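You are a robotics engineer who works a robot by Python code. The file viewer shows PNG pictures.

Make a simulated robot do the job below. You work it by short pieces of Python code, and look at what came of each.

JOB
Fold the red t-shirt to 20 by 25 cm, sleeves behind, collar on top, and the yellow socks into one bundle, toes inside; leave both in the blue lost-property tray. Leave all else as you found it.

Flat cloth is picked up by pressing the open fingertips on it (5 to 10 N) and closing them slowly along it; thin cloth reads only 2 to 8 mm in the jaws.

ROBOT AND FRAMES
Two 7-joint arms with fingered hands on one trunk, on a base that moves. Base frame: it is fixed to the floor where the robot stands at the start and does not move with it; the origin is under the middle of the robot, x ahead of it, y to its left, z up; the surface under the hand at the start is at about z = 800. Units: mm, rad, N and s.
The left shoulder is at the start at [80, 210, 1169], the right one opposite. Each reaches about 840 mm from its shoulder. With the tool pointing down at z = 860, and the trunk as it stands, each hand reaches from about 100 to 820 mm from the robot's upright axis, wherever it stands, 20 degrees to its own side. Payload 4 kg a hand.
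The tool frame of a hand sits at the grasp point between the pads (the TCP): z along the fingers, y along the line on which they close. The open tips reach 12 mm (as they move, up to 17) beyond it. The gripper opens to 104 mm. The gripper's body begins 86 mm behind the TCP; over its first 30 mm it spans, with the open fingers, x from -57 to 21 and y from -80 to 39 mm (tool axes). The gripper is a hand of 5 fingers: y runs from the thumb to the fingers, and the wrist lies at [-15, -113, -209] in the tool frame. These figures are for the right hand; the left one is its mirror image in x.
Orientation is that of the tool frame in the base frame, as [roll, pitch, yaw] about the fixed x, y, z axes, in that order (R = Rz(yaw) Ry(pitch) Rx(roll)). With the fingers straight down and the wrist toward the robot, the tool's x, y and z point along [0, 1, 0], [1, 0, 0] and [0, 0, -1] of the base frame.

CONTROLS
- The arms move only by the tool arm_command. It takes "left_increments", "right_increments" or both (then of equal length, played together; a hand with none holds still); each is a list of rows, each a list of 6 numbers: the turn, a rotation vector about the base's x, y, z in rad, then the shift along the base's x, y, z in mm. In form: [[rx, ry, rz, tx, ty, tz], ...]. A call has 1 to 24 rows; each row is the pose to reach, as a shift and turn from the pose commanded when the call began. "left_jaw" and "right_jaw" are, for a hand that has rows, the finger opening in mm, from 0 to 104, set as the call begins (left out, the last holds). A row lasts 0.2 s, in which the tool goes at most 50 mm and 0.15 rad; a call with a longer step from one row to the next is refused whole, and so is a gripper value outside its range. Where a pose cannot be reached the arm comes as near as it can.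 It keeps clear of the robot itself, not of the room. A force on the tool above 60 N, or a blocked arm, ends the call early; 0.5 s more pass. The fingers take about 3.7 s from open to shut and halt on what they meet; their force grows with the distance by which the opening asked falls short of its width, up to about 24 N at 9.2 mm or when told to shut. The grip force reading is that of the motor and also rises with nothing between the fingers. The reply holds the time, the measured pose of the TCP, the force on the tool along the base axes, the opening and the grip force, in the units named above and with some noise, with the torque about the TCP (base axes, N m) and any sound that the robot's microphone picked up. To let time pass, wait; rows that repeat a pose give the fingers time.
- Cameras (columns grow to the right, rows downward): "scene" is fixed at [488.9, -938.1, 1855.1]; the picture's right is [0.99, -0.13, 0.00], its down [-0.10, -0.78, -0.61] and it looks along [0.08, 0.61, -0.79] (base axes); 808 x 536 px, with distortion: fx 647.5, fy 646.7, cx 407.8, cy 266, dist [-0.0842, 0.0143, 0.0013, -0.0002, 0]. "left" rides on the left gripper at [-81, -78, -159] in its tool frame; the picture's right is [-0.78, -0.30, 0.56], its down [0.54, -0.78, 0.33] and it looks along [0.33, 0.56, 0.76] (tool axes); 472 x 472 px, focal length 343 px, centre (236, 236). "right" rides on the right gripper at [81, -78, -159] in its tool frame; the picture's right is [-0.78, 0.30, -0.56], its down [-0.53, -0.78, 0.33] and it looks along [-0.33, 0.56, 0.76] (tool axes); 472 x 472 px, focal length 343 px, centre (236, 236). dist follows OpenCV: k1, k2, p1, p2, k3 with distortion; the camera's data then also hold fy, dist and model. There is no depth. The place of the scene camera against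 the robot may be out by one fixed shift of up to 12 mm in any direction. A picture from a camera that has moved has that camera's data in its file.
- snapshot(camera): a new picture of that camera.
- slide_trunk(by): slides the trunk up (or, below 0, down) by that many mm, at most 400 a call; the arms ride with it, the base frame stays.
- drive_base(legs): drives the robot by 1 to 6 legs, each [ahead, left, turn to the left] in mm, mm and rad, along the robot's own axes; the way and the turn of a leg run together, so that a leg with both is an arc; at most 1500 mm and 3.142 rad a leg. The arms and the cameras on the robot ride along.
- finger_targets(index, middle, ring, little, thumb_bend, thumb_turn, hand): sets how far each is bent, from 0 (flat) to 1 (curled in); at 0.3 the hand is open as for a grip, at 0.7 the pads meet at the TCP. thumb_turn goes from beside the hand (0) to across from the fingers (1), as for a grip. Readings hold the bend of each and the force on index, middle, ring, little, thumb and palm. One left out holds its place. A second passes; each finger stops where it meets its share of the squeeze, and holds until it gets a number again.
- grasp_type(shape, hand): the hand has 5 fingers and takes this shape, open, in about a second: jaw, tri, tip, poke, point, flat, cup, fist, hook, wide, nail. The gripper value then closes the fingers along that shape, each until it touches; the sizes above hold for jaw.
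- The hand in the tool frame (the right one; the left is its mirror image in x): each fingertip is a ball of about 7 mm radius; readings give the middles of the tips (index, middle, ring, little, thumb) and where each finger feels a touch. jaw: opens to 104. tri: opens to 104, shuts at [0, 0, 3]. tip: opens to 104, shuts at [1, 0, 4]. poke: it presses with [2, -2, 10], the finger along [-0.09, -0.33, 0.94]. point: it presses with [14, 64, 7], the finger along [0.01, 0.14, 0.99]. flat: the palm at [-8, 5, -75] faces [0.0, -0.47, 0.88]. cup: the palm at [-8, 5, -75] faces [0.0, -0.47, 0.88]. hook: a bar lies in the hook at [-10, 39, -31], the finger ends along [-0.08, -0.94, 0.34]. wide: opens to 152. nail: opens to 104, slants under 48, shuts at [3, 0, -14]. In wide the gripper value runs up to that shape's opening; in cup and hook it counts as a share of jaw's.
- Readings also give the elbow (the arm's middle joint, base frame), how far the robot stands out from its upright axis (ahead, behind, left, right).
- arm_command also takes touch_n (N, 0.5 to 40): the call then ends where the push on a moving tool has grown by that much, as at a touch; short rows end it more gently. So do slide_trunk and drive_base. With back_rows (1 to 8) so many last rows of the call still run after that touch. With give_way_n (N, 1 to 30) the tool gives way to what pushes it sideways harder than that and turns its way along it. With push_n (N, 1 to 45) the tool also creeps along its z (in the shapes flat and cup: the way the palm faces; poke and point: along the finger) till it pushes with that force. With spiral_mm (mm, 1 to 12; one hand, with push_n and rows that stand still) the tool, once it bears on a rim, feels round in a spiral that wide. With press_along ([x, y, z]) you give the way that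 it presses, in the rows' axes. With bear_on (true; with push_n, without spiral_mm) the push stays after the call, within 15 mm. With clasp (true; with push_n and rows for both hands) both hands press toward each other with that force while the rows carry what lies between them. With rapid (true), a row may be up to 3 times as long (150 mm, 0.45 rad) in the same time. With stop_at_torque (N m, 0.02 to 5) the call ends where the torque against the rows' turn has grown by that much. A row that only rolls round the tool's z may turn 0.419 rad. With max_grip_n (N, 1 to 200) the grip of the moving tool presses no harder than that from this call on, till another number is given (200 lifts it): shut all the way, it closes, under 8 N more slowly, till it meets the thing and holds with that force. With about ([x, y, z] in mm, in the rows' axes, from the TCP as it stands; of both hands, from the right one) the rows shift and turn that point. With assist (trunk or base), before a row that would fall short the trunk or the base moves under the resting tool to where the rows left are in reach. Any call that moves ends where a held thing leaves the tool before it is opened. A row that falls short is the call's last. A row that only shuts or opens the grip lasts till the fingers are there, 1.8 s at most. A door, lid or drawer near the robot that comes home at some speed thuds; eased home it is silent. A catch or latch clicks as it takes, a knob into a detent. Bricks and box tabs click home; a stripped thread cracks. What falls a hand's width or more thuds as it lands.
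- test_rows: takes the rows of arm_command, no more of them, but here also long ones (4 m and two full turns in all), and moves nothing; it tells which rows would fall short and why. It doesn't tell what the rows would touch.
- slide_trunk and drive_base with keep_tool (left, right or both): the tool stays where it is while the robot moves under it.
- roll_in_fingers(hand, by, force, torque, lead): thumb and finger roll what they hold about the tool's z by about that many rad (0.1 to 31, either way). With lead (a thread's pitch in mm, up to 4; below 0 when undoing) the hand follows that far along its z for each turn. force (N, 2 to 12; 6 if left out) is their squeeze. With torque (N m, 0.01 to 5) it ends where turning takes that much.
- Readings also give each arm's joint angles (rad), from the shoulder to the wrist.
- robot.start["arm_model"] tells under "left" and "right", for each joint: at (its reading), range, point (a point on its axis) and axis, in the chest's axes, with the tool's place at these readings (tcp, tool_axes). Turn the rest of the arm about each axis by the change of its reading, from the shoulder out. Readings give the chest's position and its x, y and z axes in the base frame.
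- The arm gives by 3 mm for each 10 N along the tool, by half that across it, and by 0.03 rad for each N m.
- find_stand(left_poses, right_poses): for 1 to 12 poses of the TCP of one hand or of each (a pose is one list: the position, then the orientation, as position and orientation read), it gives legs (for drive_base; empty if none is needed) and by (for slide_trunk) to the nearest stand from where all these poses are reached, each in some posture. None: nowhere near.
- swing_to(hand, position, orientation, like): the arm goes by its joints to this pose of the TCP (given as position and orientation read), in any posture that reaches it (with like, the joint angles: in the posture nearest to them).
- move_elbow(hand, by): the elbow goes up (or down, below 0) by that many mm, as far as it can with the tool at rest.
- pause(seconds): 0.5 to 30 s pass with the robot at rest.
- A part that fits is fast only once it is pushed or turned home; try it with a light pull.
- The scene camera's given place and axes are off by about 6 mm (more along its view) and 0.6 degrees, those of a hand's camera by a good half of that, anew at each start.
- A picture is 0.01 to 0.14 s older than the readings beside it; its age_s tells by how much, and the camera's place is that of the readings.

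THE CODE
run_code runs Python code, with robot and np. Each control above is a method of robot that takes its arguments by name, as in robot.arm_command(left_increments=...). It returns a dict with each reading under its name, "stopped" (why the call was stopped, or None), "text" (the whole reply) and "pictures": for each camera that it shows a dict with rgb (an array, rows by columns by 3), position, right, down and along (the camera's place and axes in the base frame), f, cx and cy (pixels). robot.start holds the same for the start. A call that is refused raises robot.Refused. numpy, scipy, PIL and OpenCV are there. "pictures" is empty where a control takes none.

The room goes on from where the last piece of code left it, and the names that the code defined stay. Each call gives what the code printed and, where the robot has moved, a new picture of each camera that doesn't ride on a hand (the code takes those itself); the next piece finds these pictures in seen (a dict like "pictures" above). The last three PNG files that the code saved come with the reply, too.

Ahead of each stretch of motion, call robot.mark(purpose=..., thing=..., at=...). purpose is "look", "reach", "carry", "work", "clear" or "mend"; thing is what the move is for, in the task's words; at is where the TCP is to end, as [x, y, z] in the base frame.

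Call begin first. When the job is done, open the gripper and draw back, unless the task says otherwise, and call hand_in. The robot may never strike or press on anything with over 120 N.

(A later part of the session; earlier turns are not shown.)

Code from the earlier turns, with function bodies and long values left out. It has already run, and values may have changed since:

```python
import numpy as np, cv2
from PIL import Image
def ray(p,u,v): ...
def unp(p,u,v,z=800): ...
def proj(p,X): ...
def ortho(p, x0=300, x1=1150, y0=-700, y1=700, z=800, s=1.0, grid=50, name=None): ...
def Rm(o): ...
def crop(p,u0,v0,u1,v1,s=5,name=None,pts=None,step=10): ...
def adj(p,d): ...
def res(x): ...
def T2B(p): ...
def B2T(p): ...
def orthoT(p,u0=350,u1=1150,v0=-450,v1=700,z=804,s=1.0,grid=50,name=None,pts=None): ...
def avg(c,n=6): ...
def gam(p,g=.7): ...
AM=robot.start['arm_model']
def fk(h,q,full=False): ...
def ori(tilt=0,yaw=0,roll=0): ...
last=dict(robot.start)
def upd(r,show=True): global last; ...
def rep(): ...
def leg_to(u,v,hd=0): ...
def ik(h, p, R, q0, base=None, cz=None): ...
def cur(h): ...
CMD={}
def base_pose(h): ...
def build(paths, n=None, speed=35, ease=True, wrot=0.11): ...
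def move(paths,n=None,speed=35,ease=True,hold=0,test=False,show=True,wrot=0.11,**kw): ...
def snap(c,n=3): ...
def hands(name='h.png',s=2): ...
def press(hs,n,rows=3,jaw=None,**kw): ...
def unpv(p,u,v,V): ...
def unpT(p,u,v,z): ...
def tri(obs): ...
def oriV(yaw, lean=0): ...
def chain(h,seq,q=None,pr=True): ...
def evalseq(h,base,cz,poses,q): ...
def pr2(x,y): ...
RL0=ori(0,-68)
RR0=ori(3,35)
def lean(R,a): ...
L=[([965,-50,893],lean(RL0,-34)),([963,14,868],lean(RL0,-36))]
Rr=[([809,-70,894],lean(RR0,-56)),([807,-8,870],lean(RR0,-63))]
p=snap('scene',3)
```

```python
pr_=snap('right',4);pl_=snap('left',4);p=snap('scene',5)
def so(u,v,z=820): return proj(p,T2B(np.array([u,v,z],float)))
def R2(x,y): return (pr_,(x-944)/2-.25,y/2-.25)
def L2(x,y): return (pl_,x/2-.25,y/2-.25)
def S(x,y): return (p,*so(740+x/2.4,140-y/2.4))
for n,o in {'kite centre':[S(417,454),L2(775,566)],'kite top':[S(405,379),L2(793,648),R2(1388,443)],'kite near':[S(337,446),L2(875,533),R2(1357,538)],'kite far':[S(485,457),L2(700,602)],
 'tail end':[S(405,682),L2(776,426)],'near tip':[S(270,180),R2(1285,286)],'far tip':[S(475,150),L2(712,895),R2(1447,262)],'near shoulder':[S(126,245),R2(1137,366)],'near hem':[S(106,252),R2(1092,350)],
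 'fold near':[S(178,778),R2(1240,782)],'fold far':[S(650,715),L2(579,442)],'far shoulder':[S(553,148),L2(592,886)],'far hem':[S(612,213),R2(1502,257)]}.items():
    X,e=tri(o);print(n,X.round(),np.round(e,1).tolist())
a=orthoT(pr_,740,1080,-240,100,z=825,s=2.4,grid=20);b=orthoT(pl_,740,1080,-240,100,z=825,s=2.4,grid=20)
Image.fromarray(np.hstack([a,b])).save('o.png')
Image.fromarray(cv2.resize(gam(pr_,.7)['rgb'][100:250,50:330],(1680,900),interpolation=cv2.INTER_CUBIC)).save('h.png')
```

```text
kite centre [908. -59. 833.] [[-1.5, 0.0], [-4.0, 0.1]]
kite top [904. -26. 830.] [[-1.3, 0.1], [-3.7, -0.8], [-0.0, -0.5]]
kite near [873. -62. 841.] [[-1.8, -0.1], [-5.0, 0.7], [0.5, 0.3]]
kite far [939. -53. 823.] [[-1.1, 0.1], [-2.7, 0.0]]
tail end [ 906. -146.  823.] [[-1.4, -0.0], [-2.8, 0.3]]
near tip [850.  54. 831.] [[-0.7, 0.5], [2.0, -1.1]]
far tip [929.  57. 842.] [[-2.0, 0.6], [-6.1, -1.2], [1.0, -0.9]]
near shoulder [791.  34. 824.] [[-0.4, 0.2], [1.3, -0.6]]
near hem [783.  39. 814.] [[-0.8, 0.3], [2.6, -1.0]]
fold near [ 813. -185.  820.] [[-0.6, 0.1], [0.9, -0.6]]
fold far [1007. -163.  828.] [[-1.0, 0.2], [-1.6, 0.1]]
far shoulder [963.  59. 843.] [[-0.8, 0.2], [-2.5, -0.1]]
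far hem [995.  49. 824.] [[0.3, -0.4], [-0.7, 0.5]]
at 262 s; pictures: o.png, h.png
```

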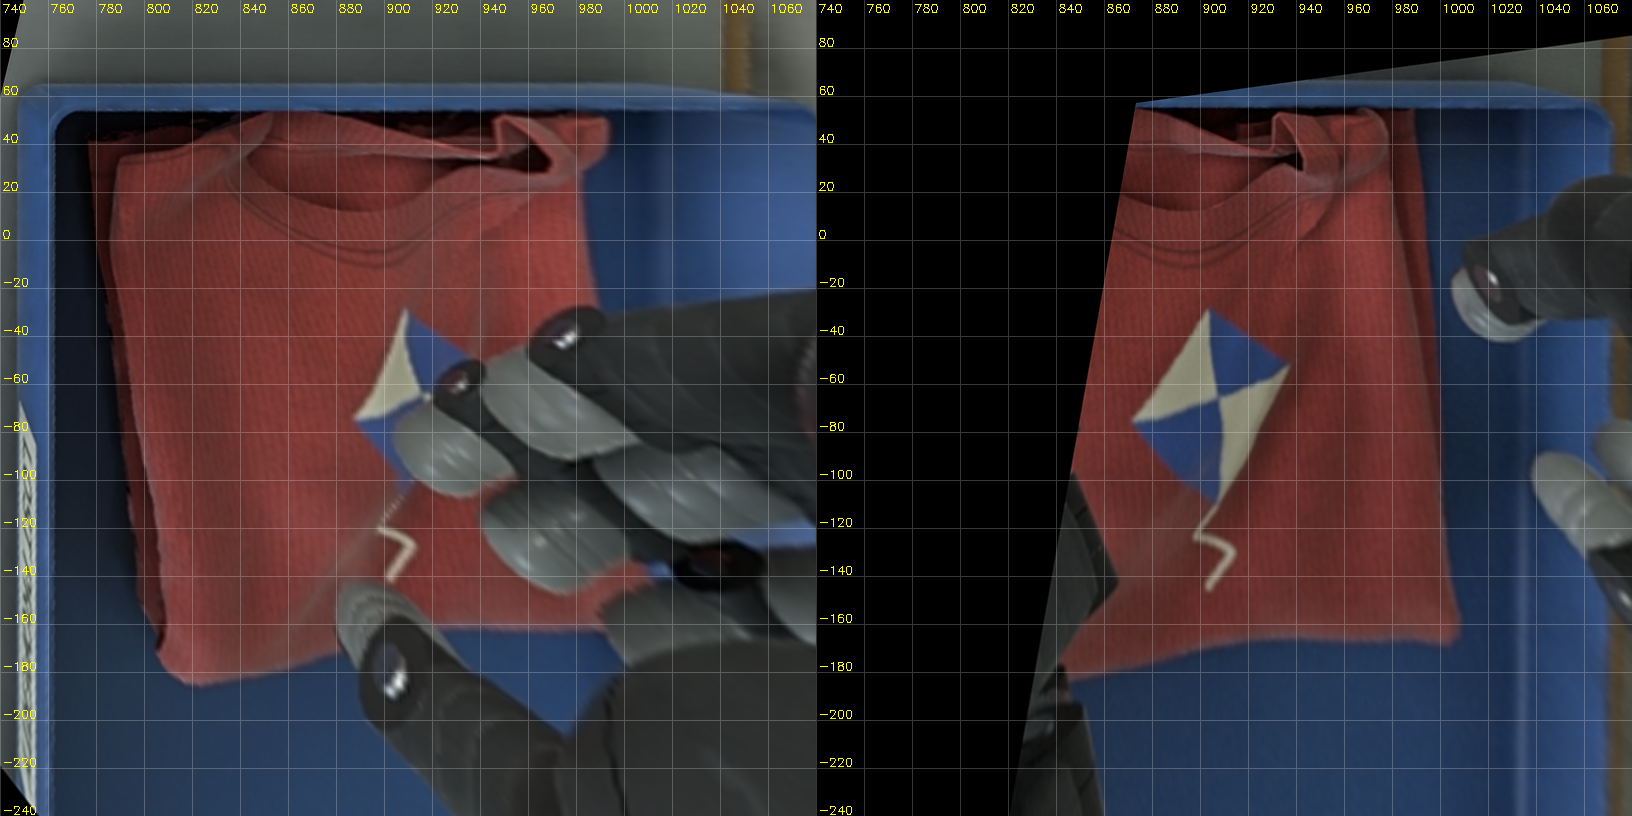

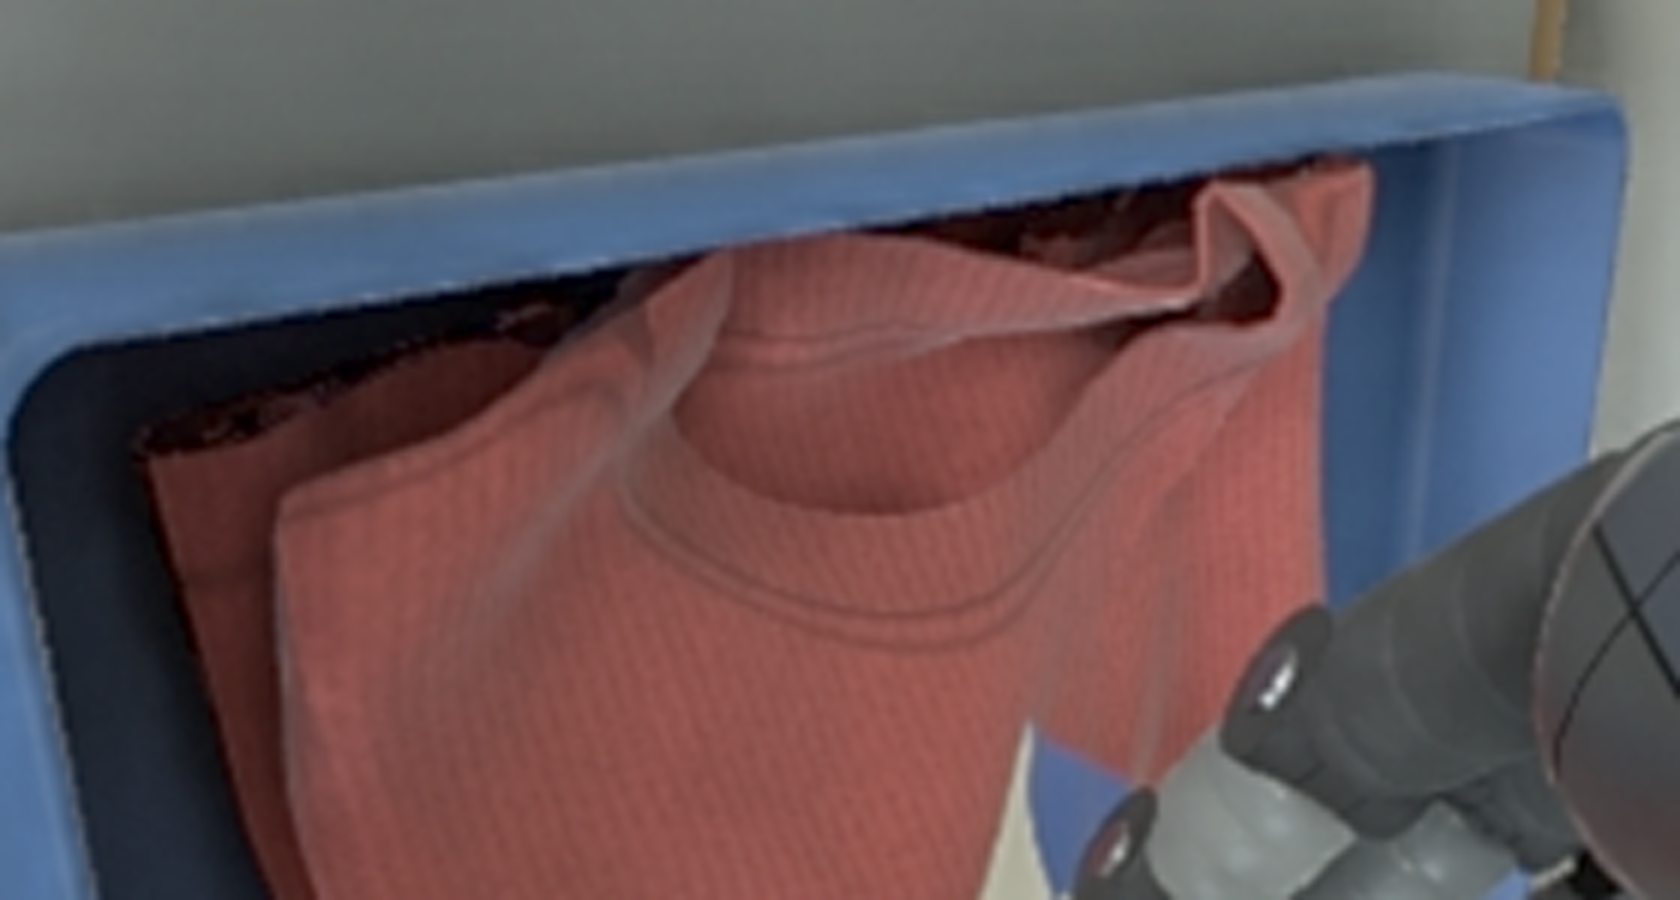

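```python
robot.mark(purpose='work',thing='red t-shirt, slid clear of the tray wall',at=list(T2B([912,-178,822])))
L=[([950,30,940],ori(0,-45)),([930,45,945],ori(0,-25)),([925,47,945],ori(0,-22))]
Rr=[([860,-110,925],lean(ori(1,18),-15)),([908,-143,870],ori(0.5,6)),([911,-145,835],ori(0.5,6))]
move({'left':L,'right':Rr},speed=35,test=True)
r=move({'left':L,'right':Rr},speed=35,right_jaw=100,show=False)
r=press(['right'],5,6)
hands('h.png')
```

```text
12 rows: every row is in reach
left fingertips at the last pose, as now bent (base frame): [[918.0, -202.0, 941.0], [928.0, -188.0, 941.0], [938.0, -176.0, 945.0], [948.0, -164.0, 958.0], [892.0, -175.0, 942.0]]
right fingertips at the last pose, as now bent (base frame): [[863.0, -365.0, 832.0], [861.0, -382.0, 833.0], [858.0, -399.0, 836.0], [858.0, -414.0, 848.0], [825.0, -366.0, 832.0]]
["left joints allow a turn about the tool's z of: [2.967, -2.967]", "right joints allow a turn about the tool's z of: [1.571, -1.92]"]
t 266.5 stopped None base [ 355. -121.] -9.8 chest z 1168.6
  left [924.6  48.5 945.3] z [-0.  0. -1.] y [ 0.93 -0.38 -0.  ] F [ 0.5 -1.4  0. ] w 22.7 g 0.2 [0.0, 0.1, 0.1, 0.0, 0.0, 0.0] elb [ 623.  307. 1060.]
  right [ 909.9 -144.   827.6] z [ 0.01 -0.   -1.  ] y [0.99 0.11 0.01] F [-0.7 -0.7  1.7] w 94.1 g 0.1 [0.0, 0.0, 0.0, 0.0, 0.1, 0.0] elb [ 524. -232.  919.]
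[]
at 267 s; pictures: scene, h.png
```

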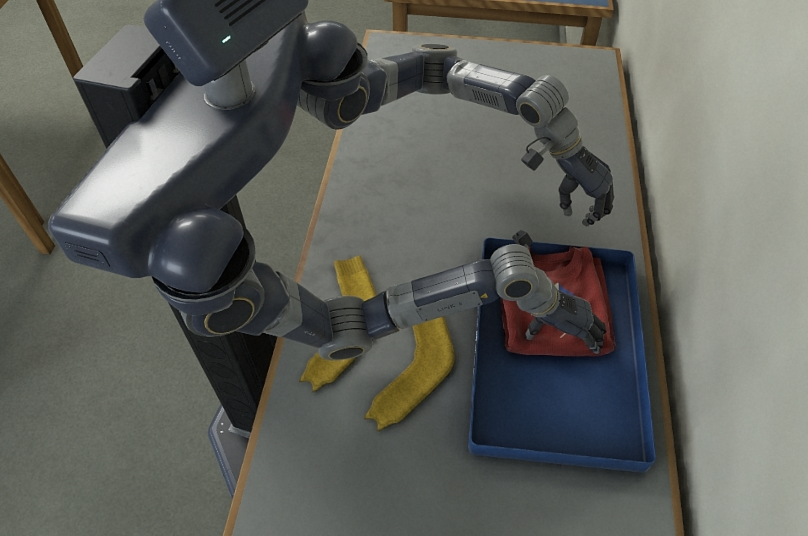

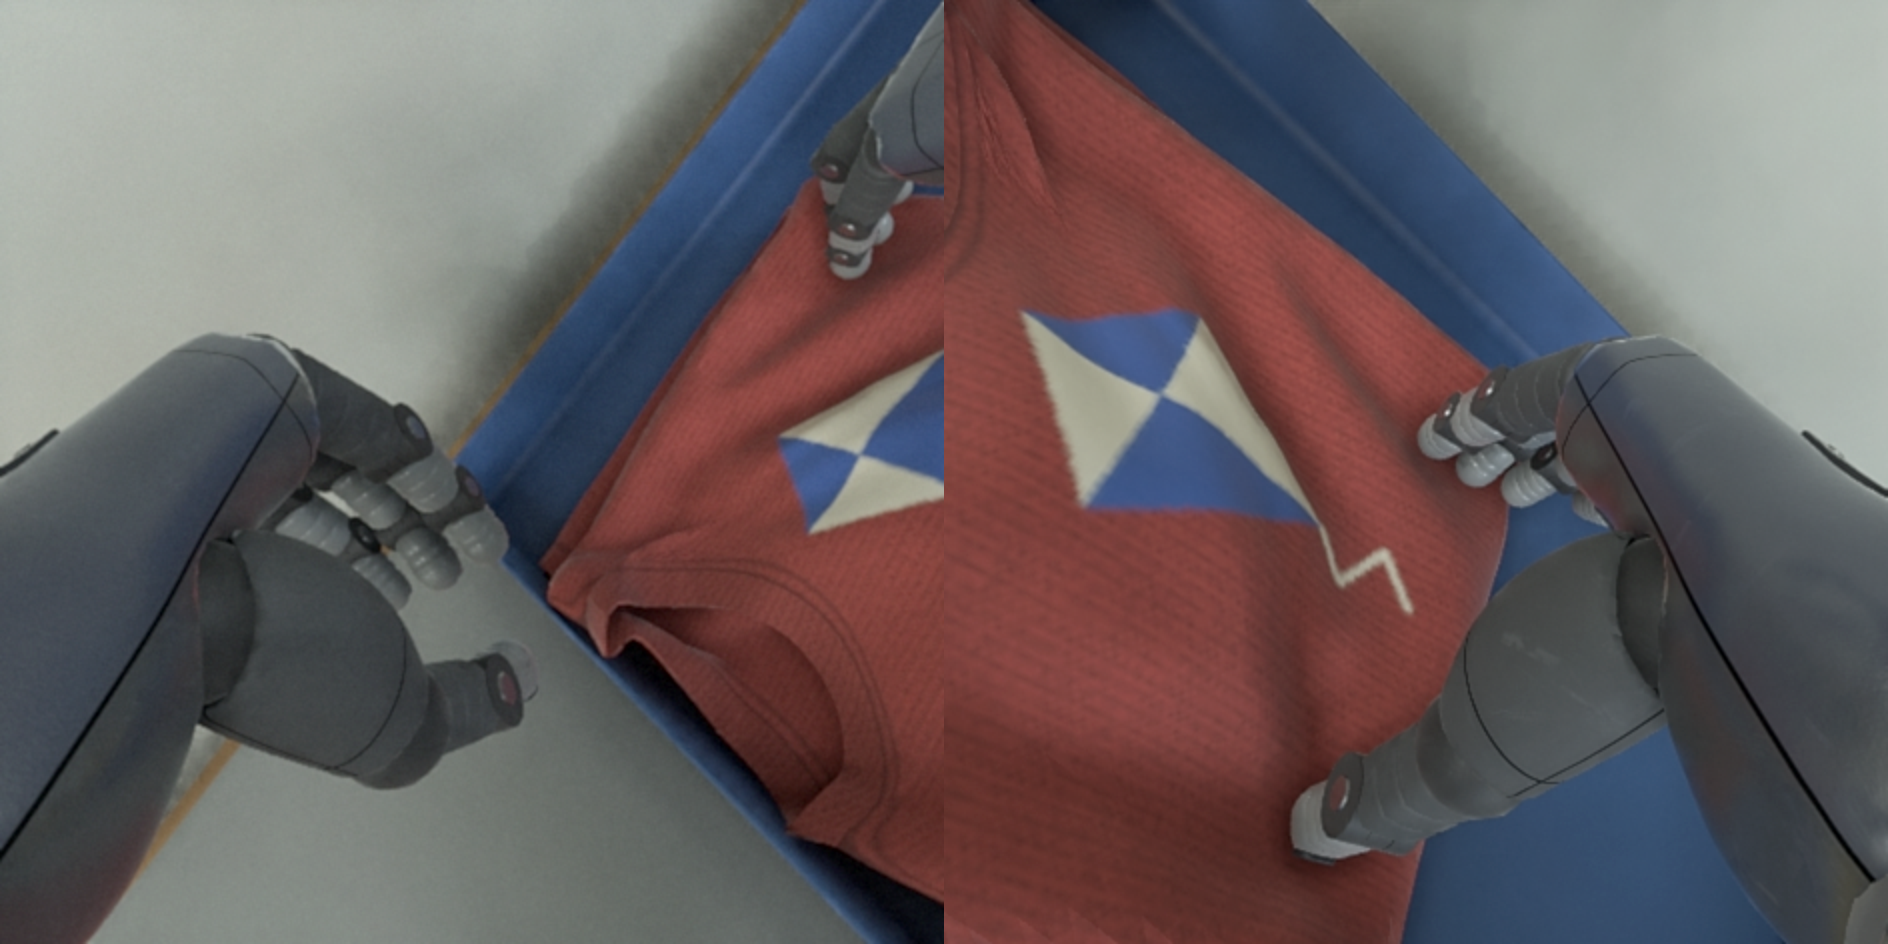

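```python
rows=[[0,0,0,0,0,0]]*4
for f in(.08,.25,.47,.7,.9,1.0):
    rows.append([0,0,float(np.radians(-5.5)*f),*map(float,T2B(np.array([-3*f,-32*f,0])))])
r=robot.arm_command(right_increments=rows,push_n=5);upd(r);CMD.pop('right',None)
hands('h.png')
p=snap('scene',3)
orthoT(p,740,1080,-320,140,z=820,s=2.4,grid=20,name='o.png');
```

```text
t 269.2 stopped None base [ 355. -121.] -9.8 chest z 1168.7
  left [924.5  48.7 945.4] z [-0.  0. -1.] y [ 0.93 -0.38 -0.  ] F [ 0.4 -1.5  0. ] w 22.7 g 0.1 [0.0, 0.1, 0.0, 0.0, 0.0, 0.1] elb [ 623.  307. 1060.]
  right [ 907.2 -175.2  823.1] z [ 0.02 -0.   -1.  ] y [1.   0.01 0.02] F [-0.8  2.7  3.9] w 89.6 g 0.1 [0.0, 0.0, 0.0, 0.0, 0.0, 0.1] elb [ 518. -241.  912.]
at 271 s; pictures: scene, h.png, o.png
```

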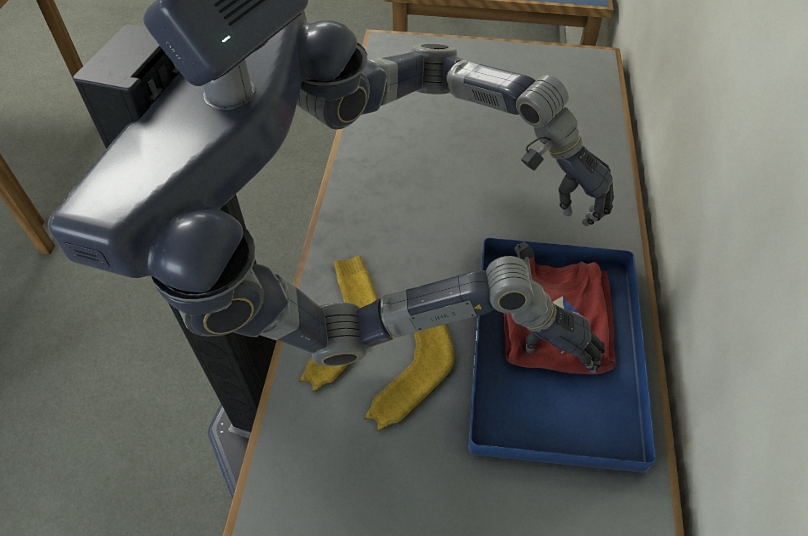

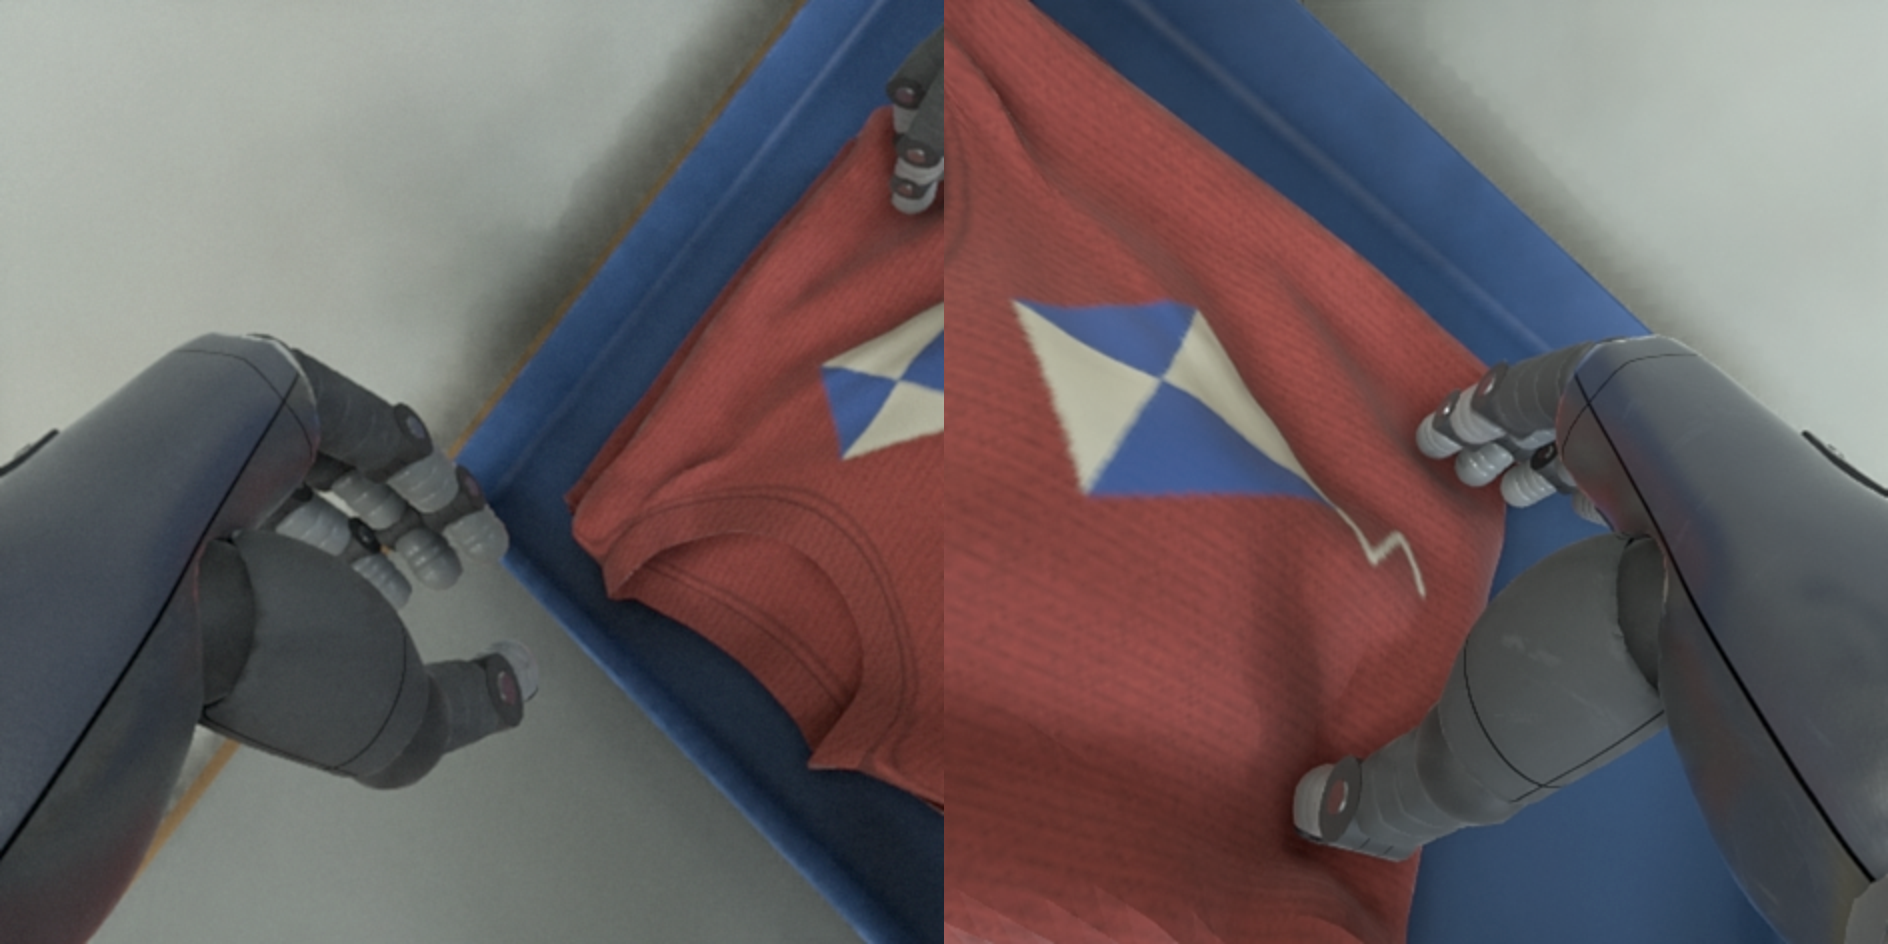

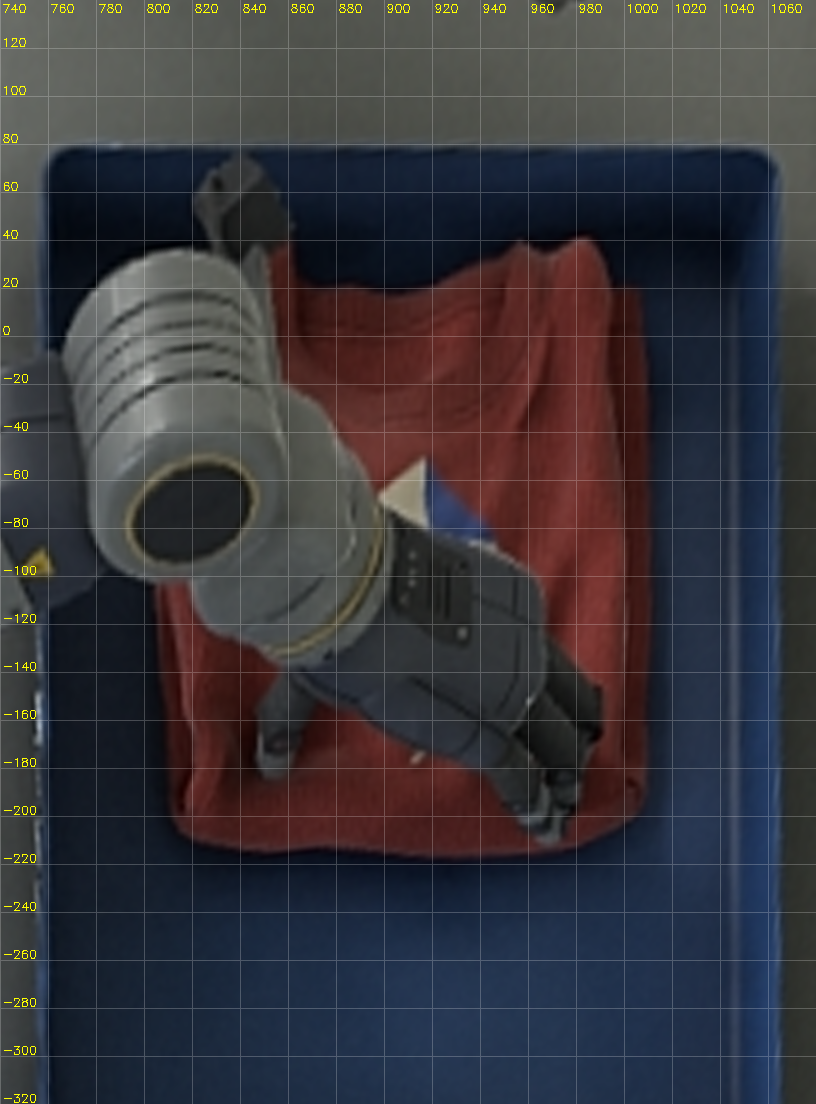

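```python
qL=[0.58,0.88,-0.69,1.72,0.47,-1.72,0.33];qR=last['right_joint angles']
PL=[([650,-95,815],ori(0,-73)),([570,-60,900],ori(0,-70)),([496,-30,820],ori(0,-68)),([483,0,820],ori(0,-68)),([520,-110,910],oriV(-90,-10)),([500,-215,860],oriV(-105,-25))]
PR=[([615,-315,815],ori(0,55)),([550,-285,900],ori(0,58)),([482,-253,820],ori(0,62)),([465,-285,820],ori(0,62)),([500,-215,880],ori(0,62)),([535,-150,840],ori(20,62)),([520,-175,815],ori(0,-28))]
def evalseq(h,base,cz,poses,q):
    lo,hi=np.array(AM[h]['range']).T;E=0;M=9;q=np.array(q,float)
    for p_,R in poses:
        for _ in range(2): q,e,el=ik(h,p_,R,q,base,cz)
        E=max(E,e);M=min(M,np.min(np.minimum(q-lo,hi-q)))
    return float(round(E,1)),float(round(M,2))
for cz in(1169,1260):
  for ub in(-40,20,80,140):
    for vb in(-140,):
        print(cz,ub,vb,evalseq('left',(ub,vb,0),cz,PL,last['left_joint angles']),evalseq('right',(ub,vb,0),cz,PR,qR),evalseq('right',(ub,vb,0),cz,[([850,-300,820],ori(15,0))],qR))
```

```text
1169 -40 -140 (10.8, 0.05) (0.0, 0.22) (67.4, 0.05)
1169 20 -140 (0.0, 0.61) (0.0, 0.1) (15.9, 0.05)
1169 80 -140 (0.0, 0.66) (0.0, 0.05) (0.0, 0.59)
1169 140 -140 (0.0, 0.46) (0.0, 0.05) (0.0, 0.99)
1260 -40 -140 (30.4, 0.05) (0.0, 0.37) (98.6, 0.05)
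1260 20 -140 (0.0, 0.28) (0.0, 0.33) (46.9, 0.05)
1260 80 -140 (0.0, 0.59) (0.0, 0.27) (0.0, 0.14)
1260 140 -140 (0.0, 0.41) (0.0, 0.26) (0.0, 0.73)
at 271 s; pictures: none, as the robot has not moved
```

```python
robot.mark(purpose='clear',thing='red t-shirt',at=list(T2B([907,-175,913])))
upd(robot.slide_trunk(by=90),False)
robot.mark(purpose='reach',thing='yellow sock, the one next to the tray',at=list(T2B([615,-315,818])))
upd(robot.drive_base(legs=[leg_to(130,-150,0)]));CMD.clear()
p=snap('scene',4)
orthoT(p,400,1100,-420,120,z=805,s=2,grid=50,name='o.png')
hands('h.png')
```

```text
t 274.8 stopped None base [ 131. -147.] 0.0 chest z 1258.9
  left [ 661.6  116.8 1035.1] z [ 0. -0. -1.] y [ 0.98 -0.21  0.  ] F [-1.9  1.3 -1.3] w 22.7 g 0.1 [0.0, 0.0, 0.0, 0.0, 0.0, 0.0] elb [ 318.  318. 1150.]
  right [ 683.4 -107.5  910.9] z [ 0.01 -0.   -1.  ] y [0.98 0.18 0.01] F [0.2 0.5 1.2] w 96.9 g 0.0 [0.0, 0.1, 0.1, 0.1, 0.0, 0.0] elb [ 311. -240. 1001.]
at 275 s; pictures: scene, o.png, h.png
```

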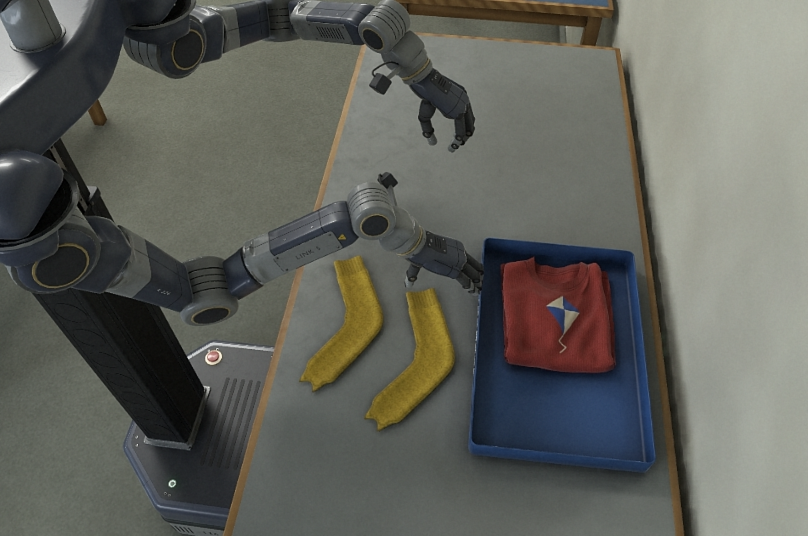

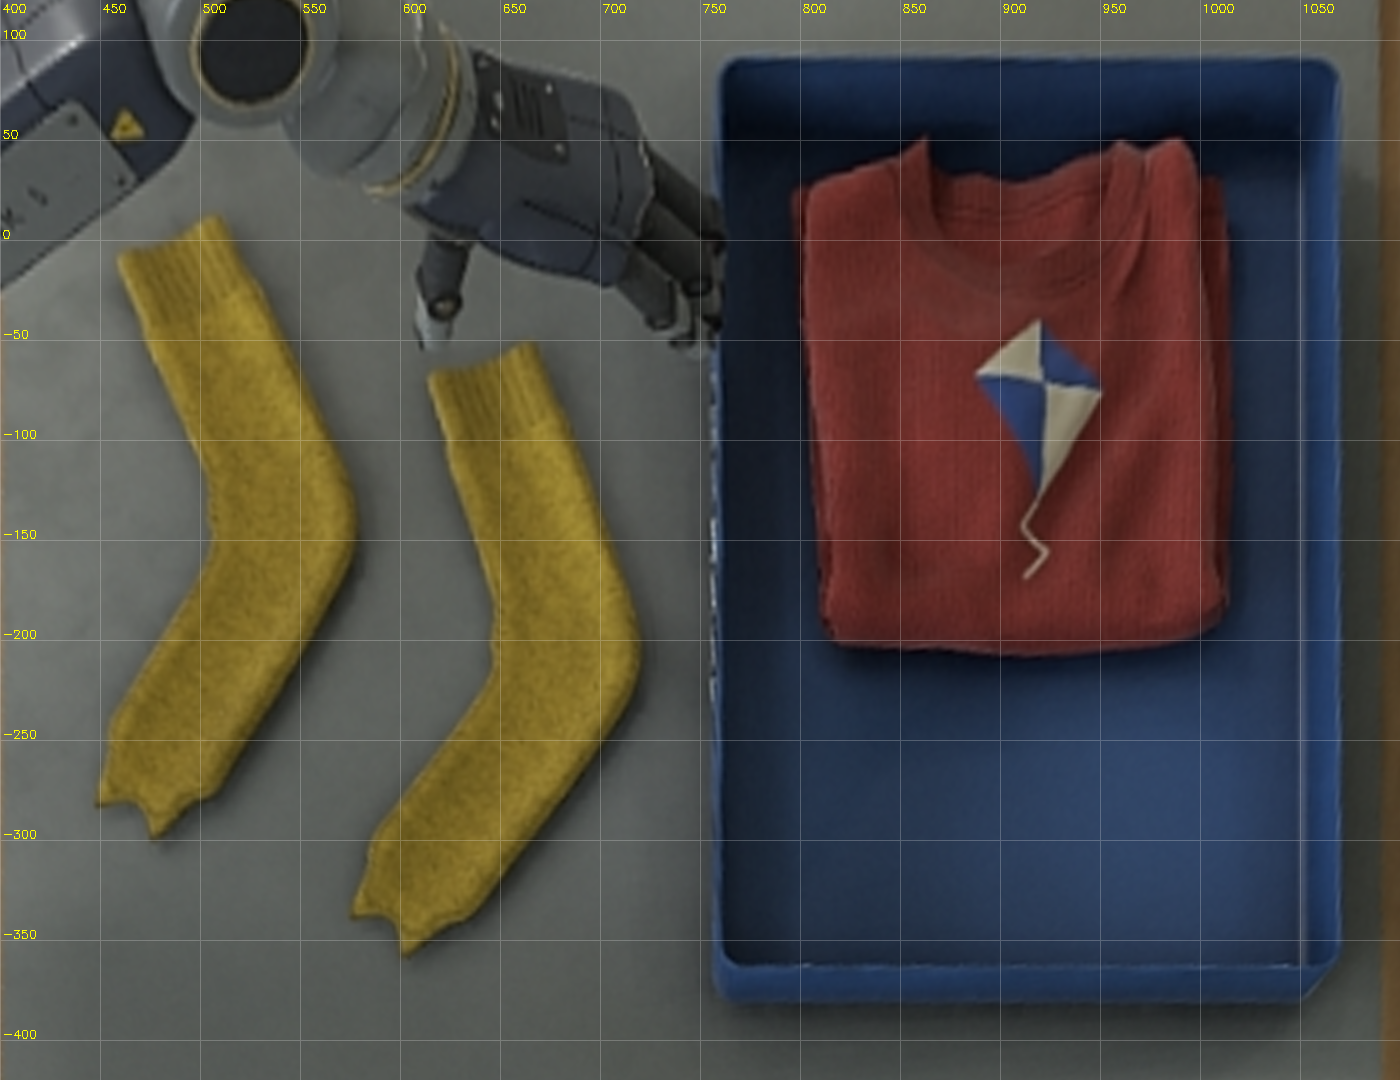

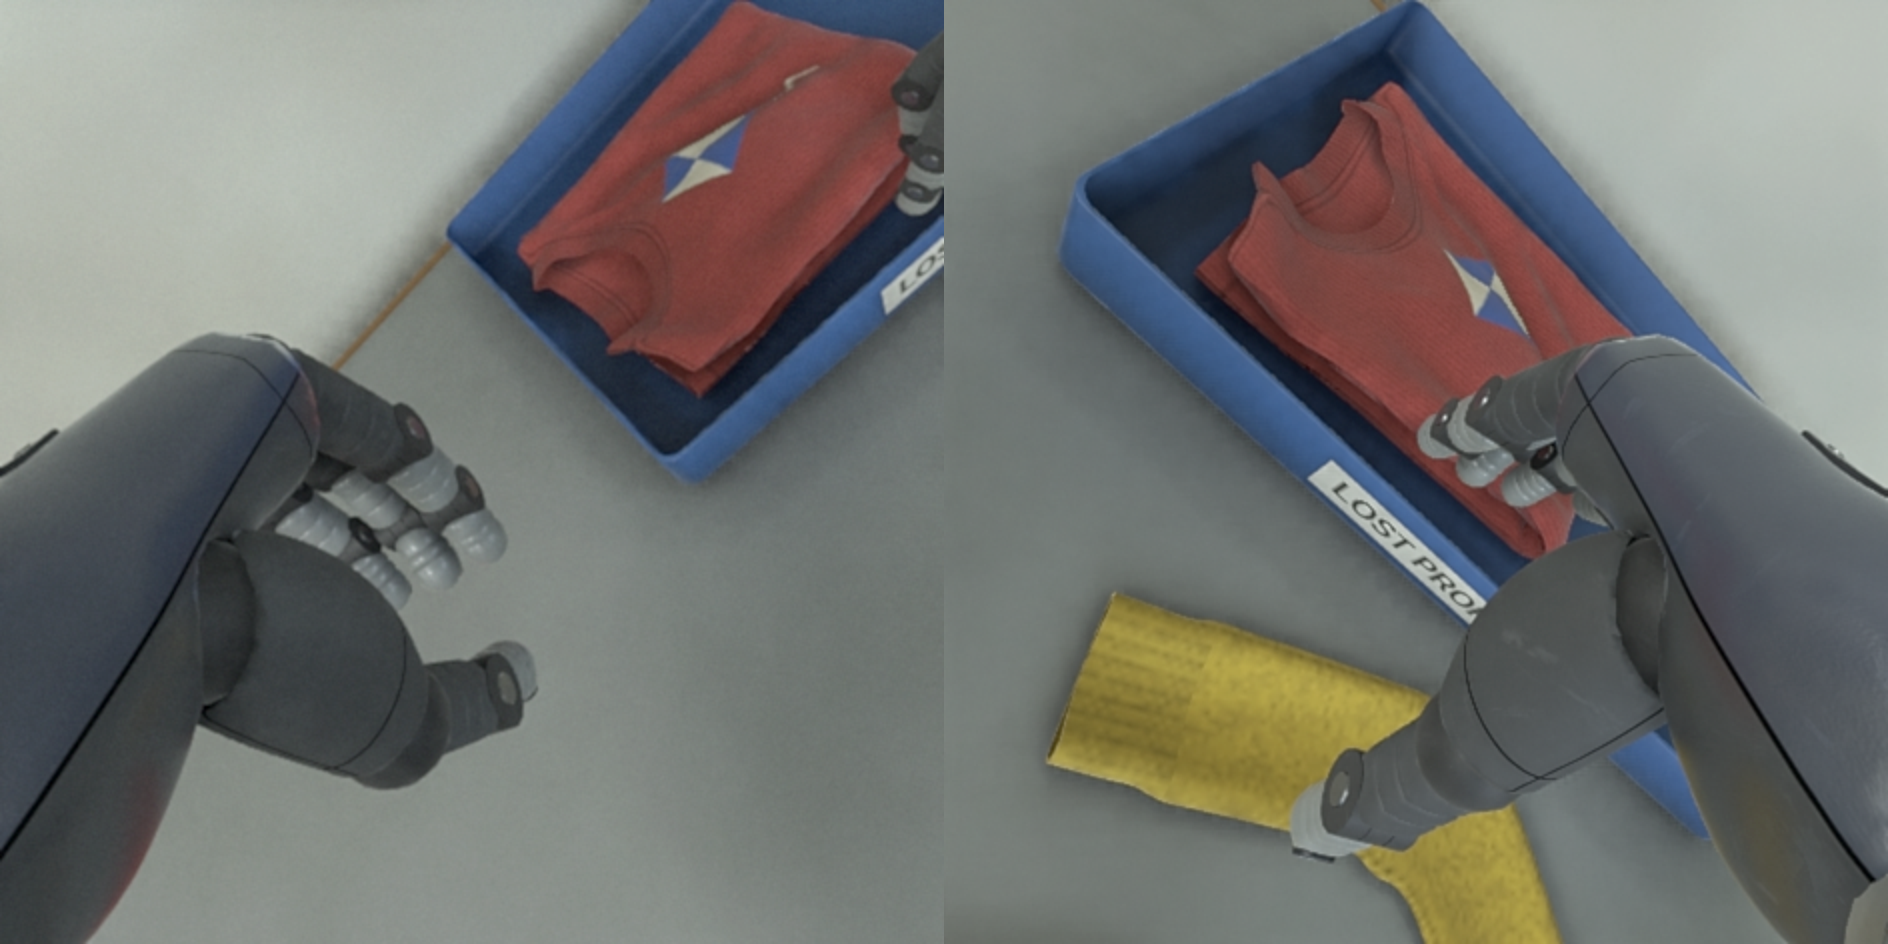

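```python
L=[([655,-70,915],ori(0,-60)),([652,-110,850],ori(0,-73)),([652,-110,822],ori(0,-73))]
Rr=[([635,-268,895],ori(-0.5,48)),([620.5,-299.5,850],ori(-0.7,57)),([620.5,-299.5,822],ori(-0.7,57))]
move({'left':L,'right':Rr},speed=32,test=True)
r=move({'left':L,'right':Rr},speed=32,left_jaw=34,right_jaw=34,show=False)
r=press(['left','right'],8,6)
hands('h.png')
```

```text
13 rows: every row is in reach
left fingertips at the last pose, as now bent (base frame): [[598.0, -289.0, 818.0], [614.0, -289.0, 818.0], [631.0, -289.0, 822.0], [647.0, -289.0, 835.0], [602.0, -252.0, 819.0]]
right fingertips at the last pose, as now bent (base frame): [[563.0, -403.0, 819.0], [574.0, -416.0, 818.0], [587.0, -427.0, 822.0], [595.0, -440.0, 840.0], [482.0, -485.0, 821.0]]
["left joints allow a turn about the tool's z of: [1.222, -3.316]", "right joints allow a turn about the tool's z of: [4.014, -2.269]"]
t 280.0 stopped None base [ 131. -147.] 0.0 chest z 1259.5
  left [ 651.8 -110.7  812.9] z [ 0.   -0.01 -1.  ] y [ 0.29 -0.96  0.01] F [-1.6  1.9  6.9] w 35.0 g 0.1 [0.1, 0.0, 0.0, 0.0, 0.0, 0.0] elb [ 403.  193. 1072.]
  right [ 621.3 -298.4  813.2] z [-0.   -0.01 -1.  ] y [ 0.55  0.84 -0.01] F [0.  0.2 7. ] w 35.8 g 0.0 [0.1, 0.0, 0.0, 0.0, 0.1, 0.1] elb [ 284. -326.  970.]
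[]
at 280 s; pictures: scene, h.png
```

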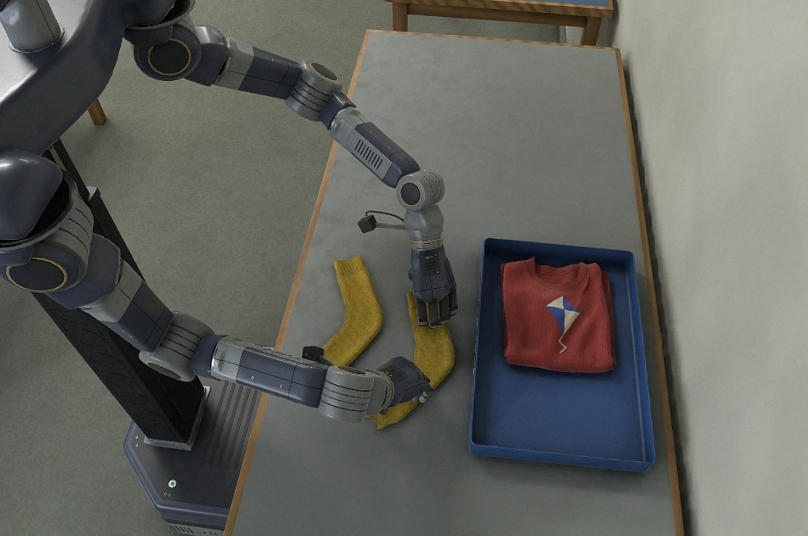

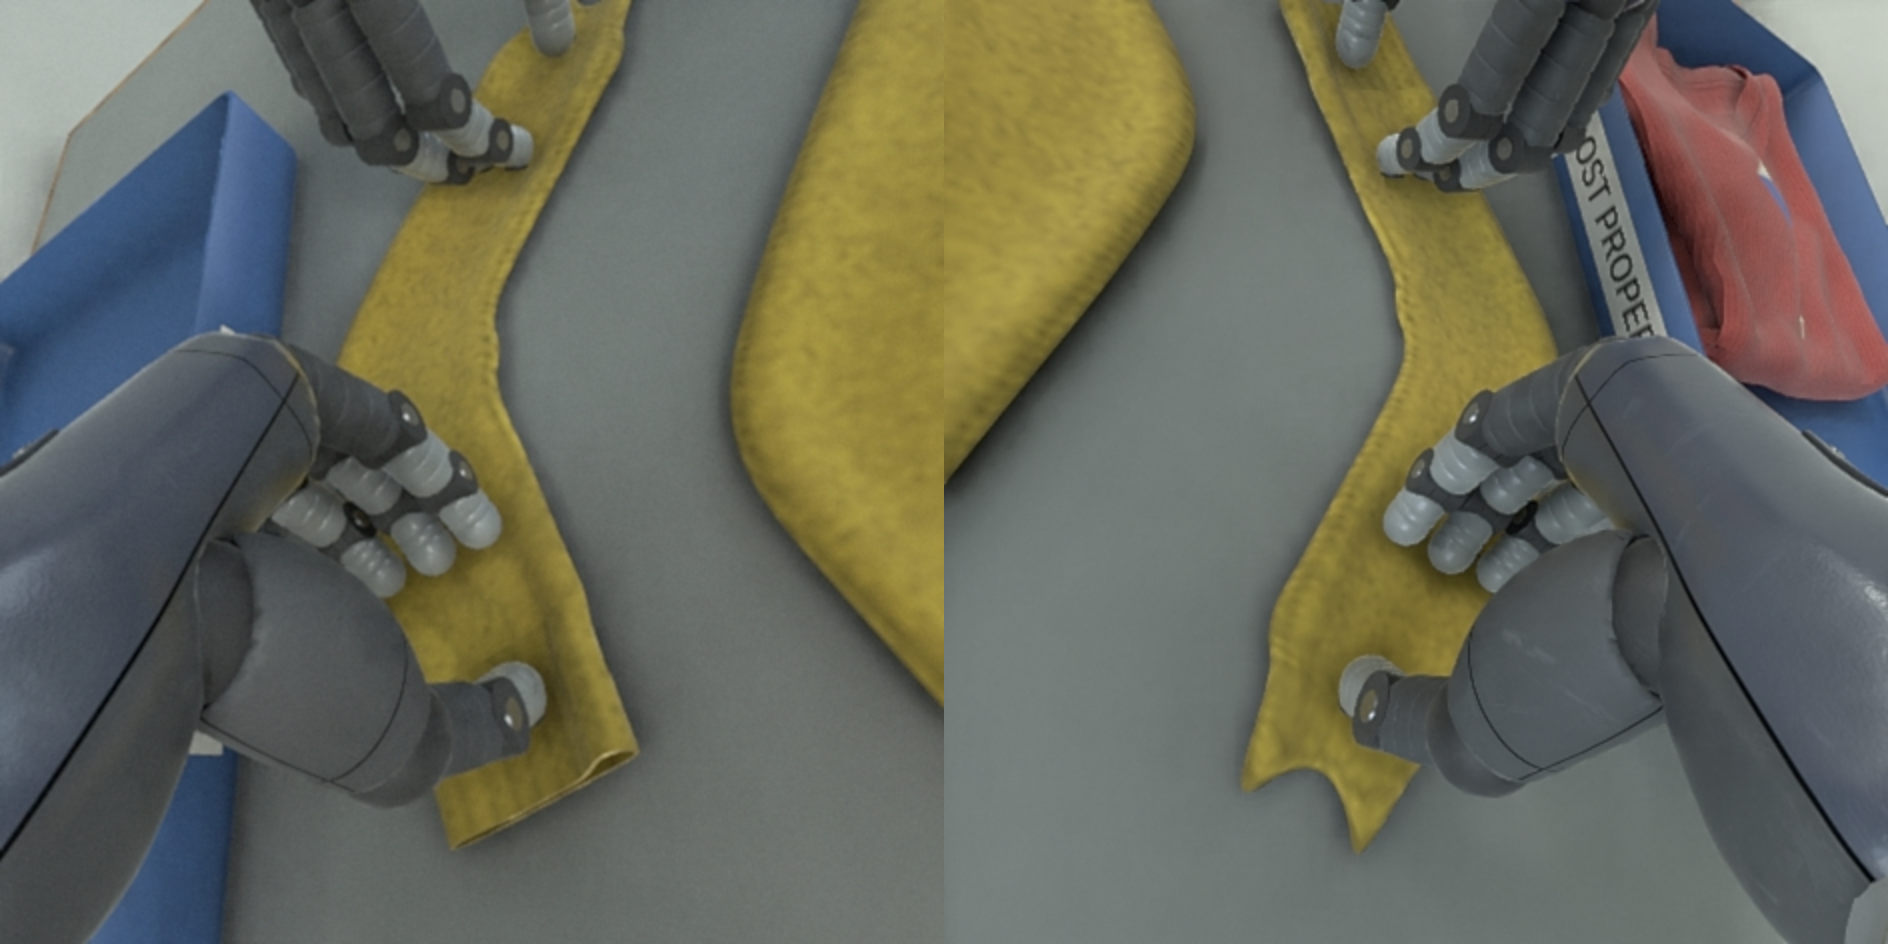

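```python
fr=[0,.12,.28,.44,.6,.76,.9,1,1,1]
dl=T2B(np.array([0.29,-0.957,0])*15);dr=T2B(np.array([0.545,0.839,0])*15)
r=robot.arm_command(left_increments=[[0,0,0,*map(float,dl*f)] for f in fr],right_increments=[[0,0,0,*map(float,dr*f)] for f in fr],left_jaw=0,right_jaw=0,push_n=8);upd(r);CMD.clear()
print(last['left_fingertips'],last['right_fingertips'])
hands('h.png')
```

```text
t 284.4 stopped None base [ 131. -147.] 0.0 chest z 1259.4
  left [ 656.  -124.8  812.9] z [ 0.   -0.01 -1.  ] y [ 0.3  -0.96  0.01] F [-3.7  2.   7.3] w 0.0 g 23.5 [0.0, 0.0, 0.1, 0.0, 0.1, 0.0] elb [ 411.  183. 1073.]
  right [ 629.  -286.8  813.5] z [-0.   -0.01 -1.  ] y [ 0.55  0.84 -0.01] F [-2.4 -2.4  8.2] w 0.0 g 24.4 [0.0, 0.0, 0.1, 0.0, 0.0, 0.0] elb [ 291. -322.  972.]
[[-5.1, 10.8, 3.1], [12.6, 5.5, 4.2], [27.4, 2.9, 0.6], [43.0, 5.2, -11.5], [-0.5, -3.3, 1.0]] [[6.5, 4.1, 4.7], [-11.6, 2.1, 4.4], [-28.1, -0.2, 1.2], [-41.1, 1.0, -12.4], [-1.4, -6.7, 2.5]]
at 284 s; pictures: scene, h.png
```

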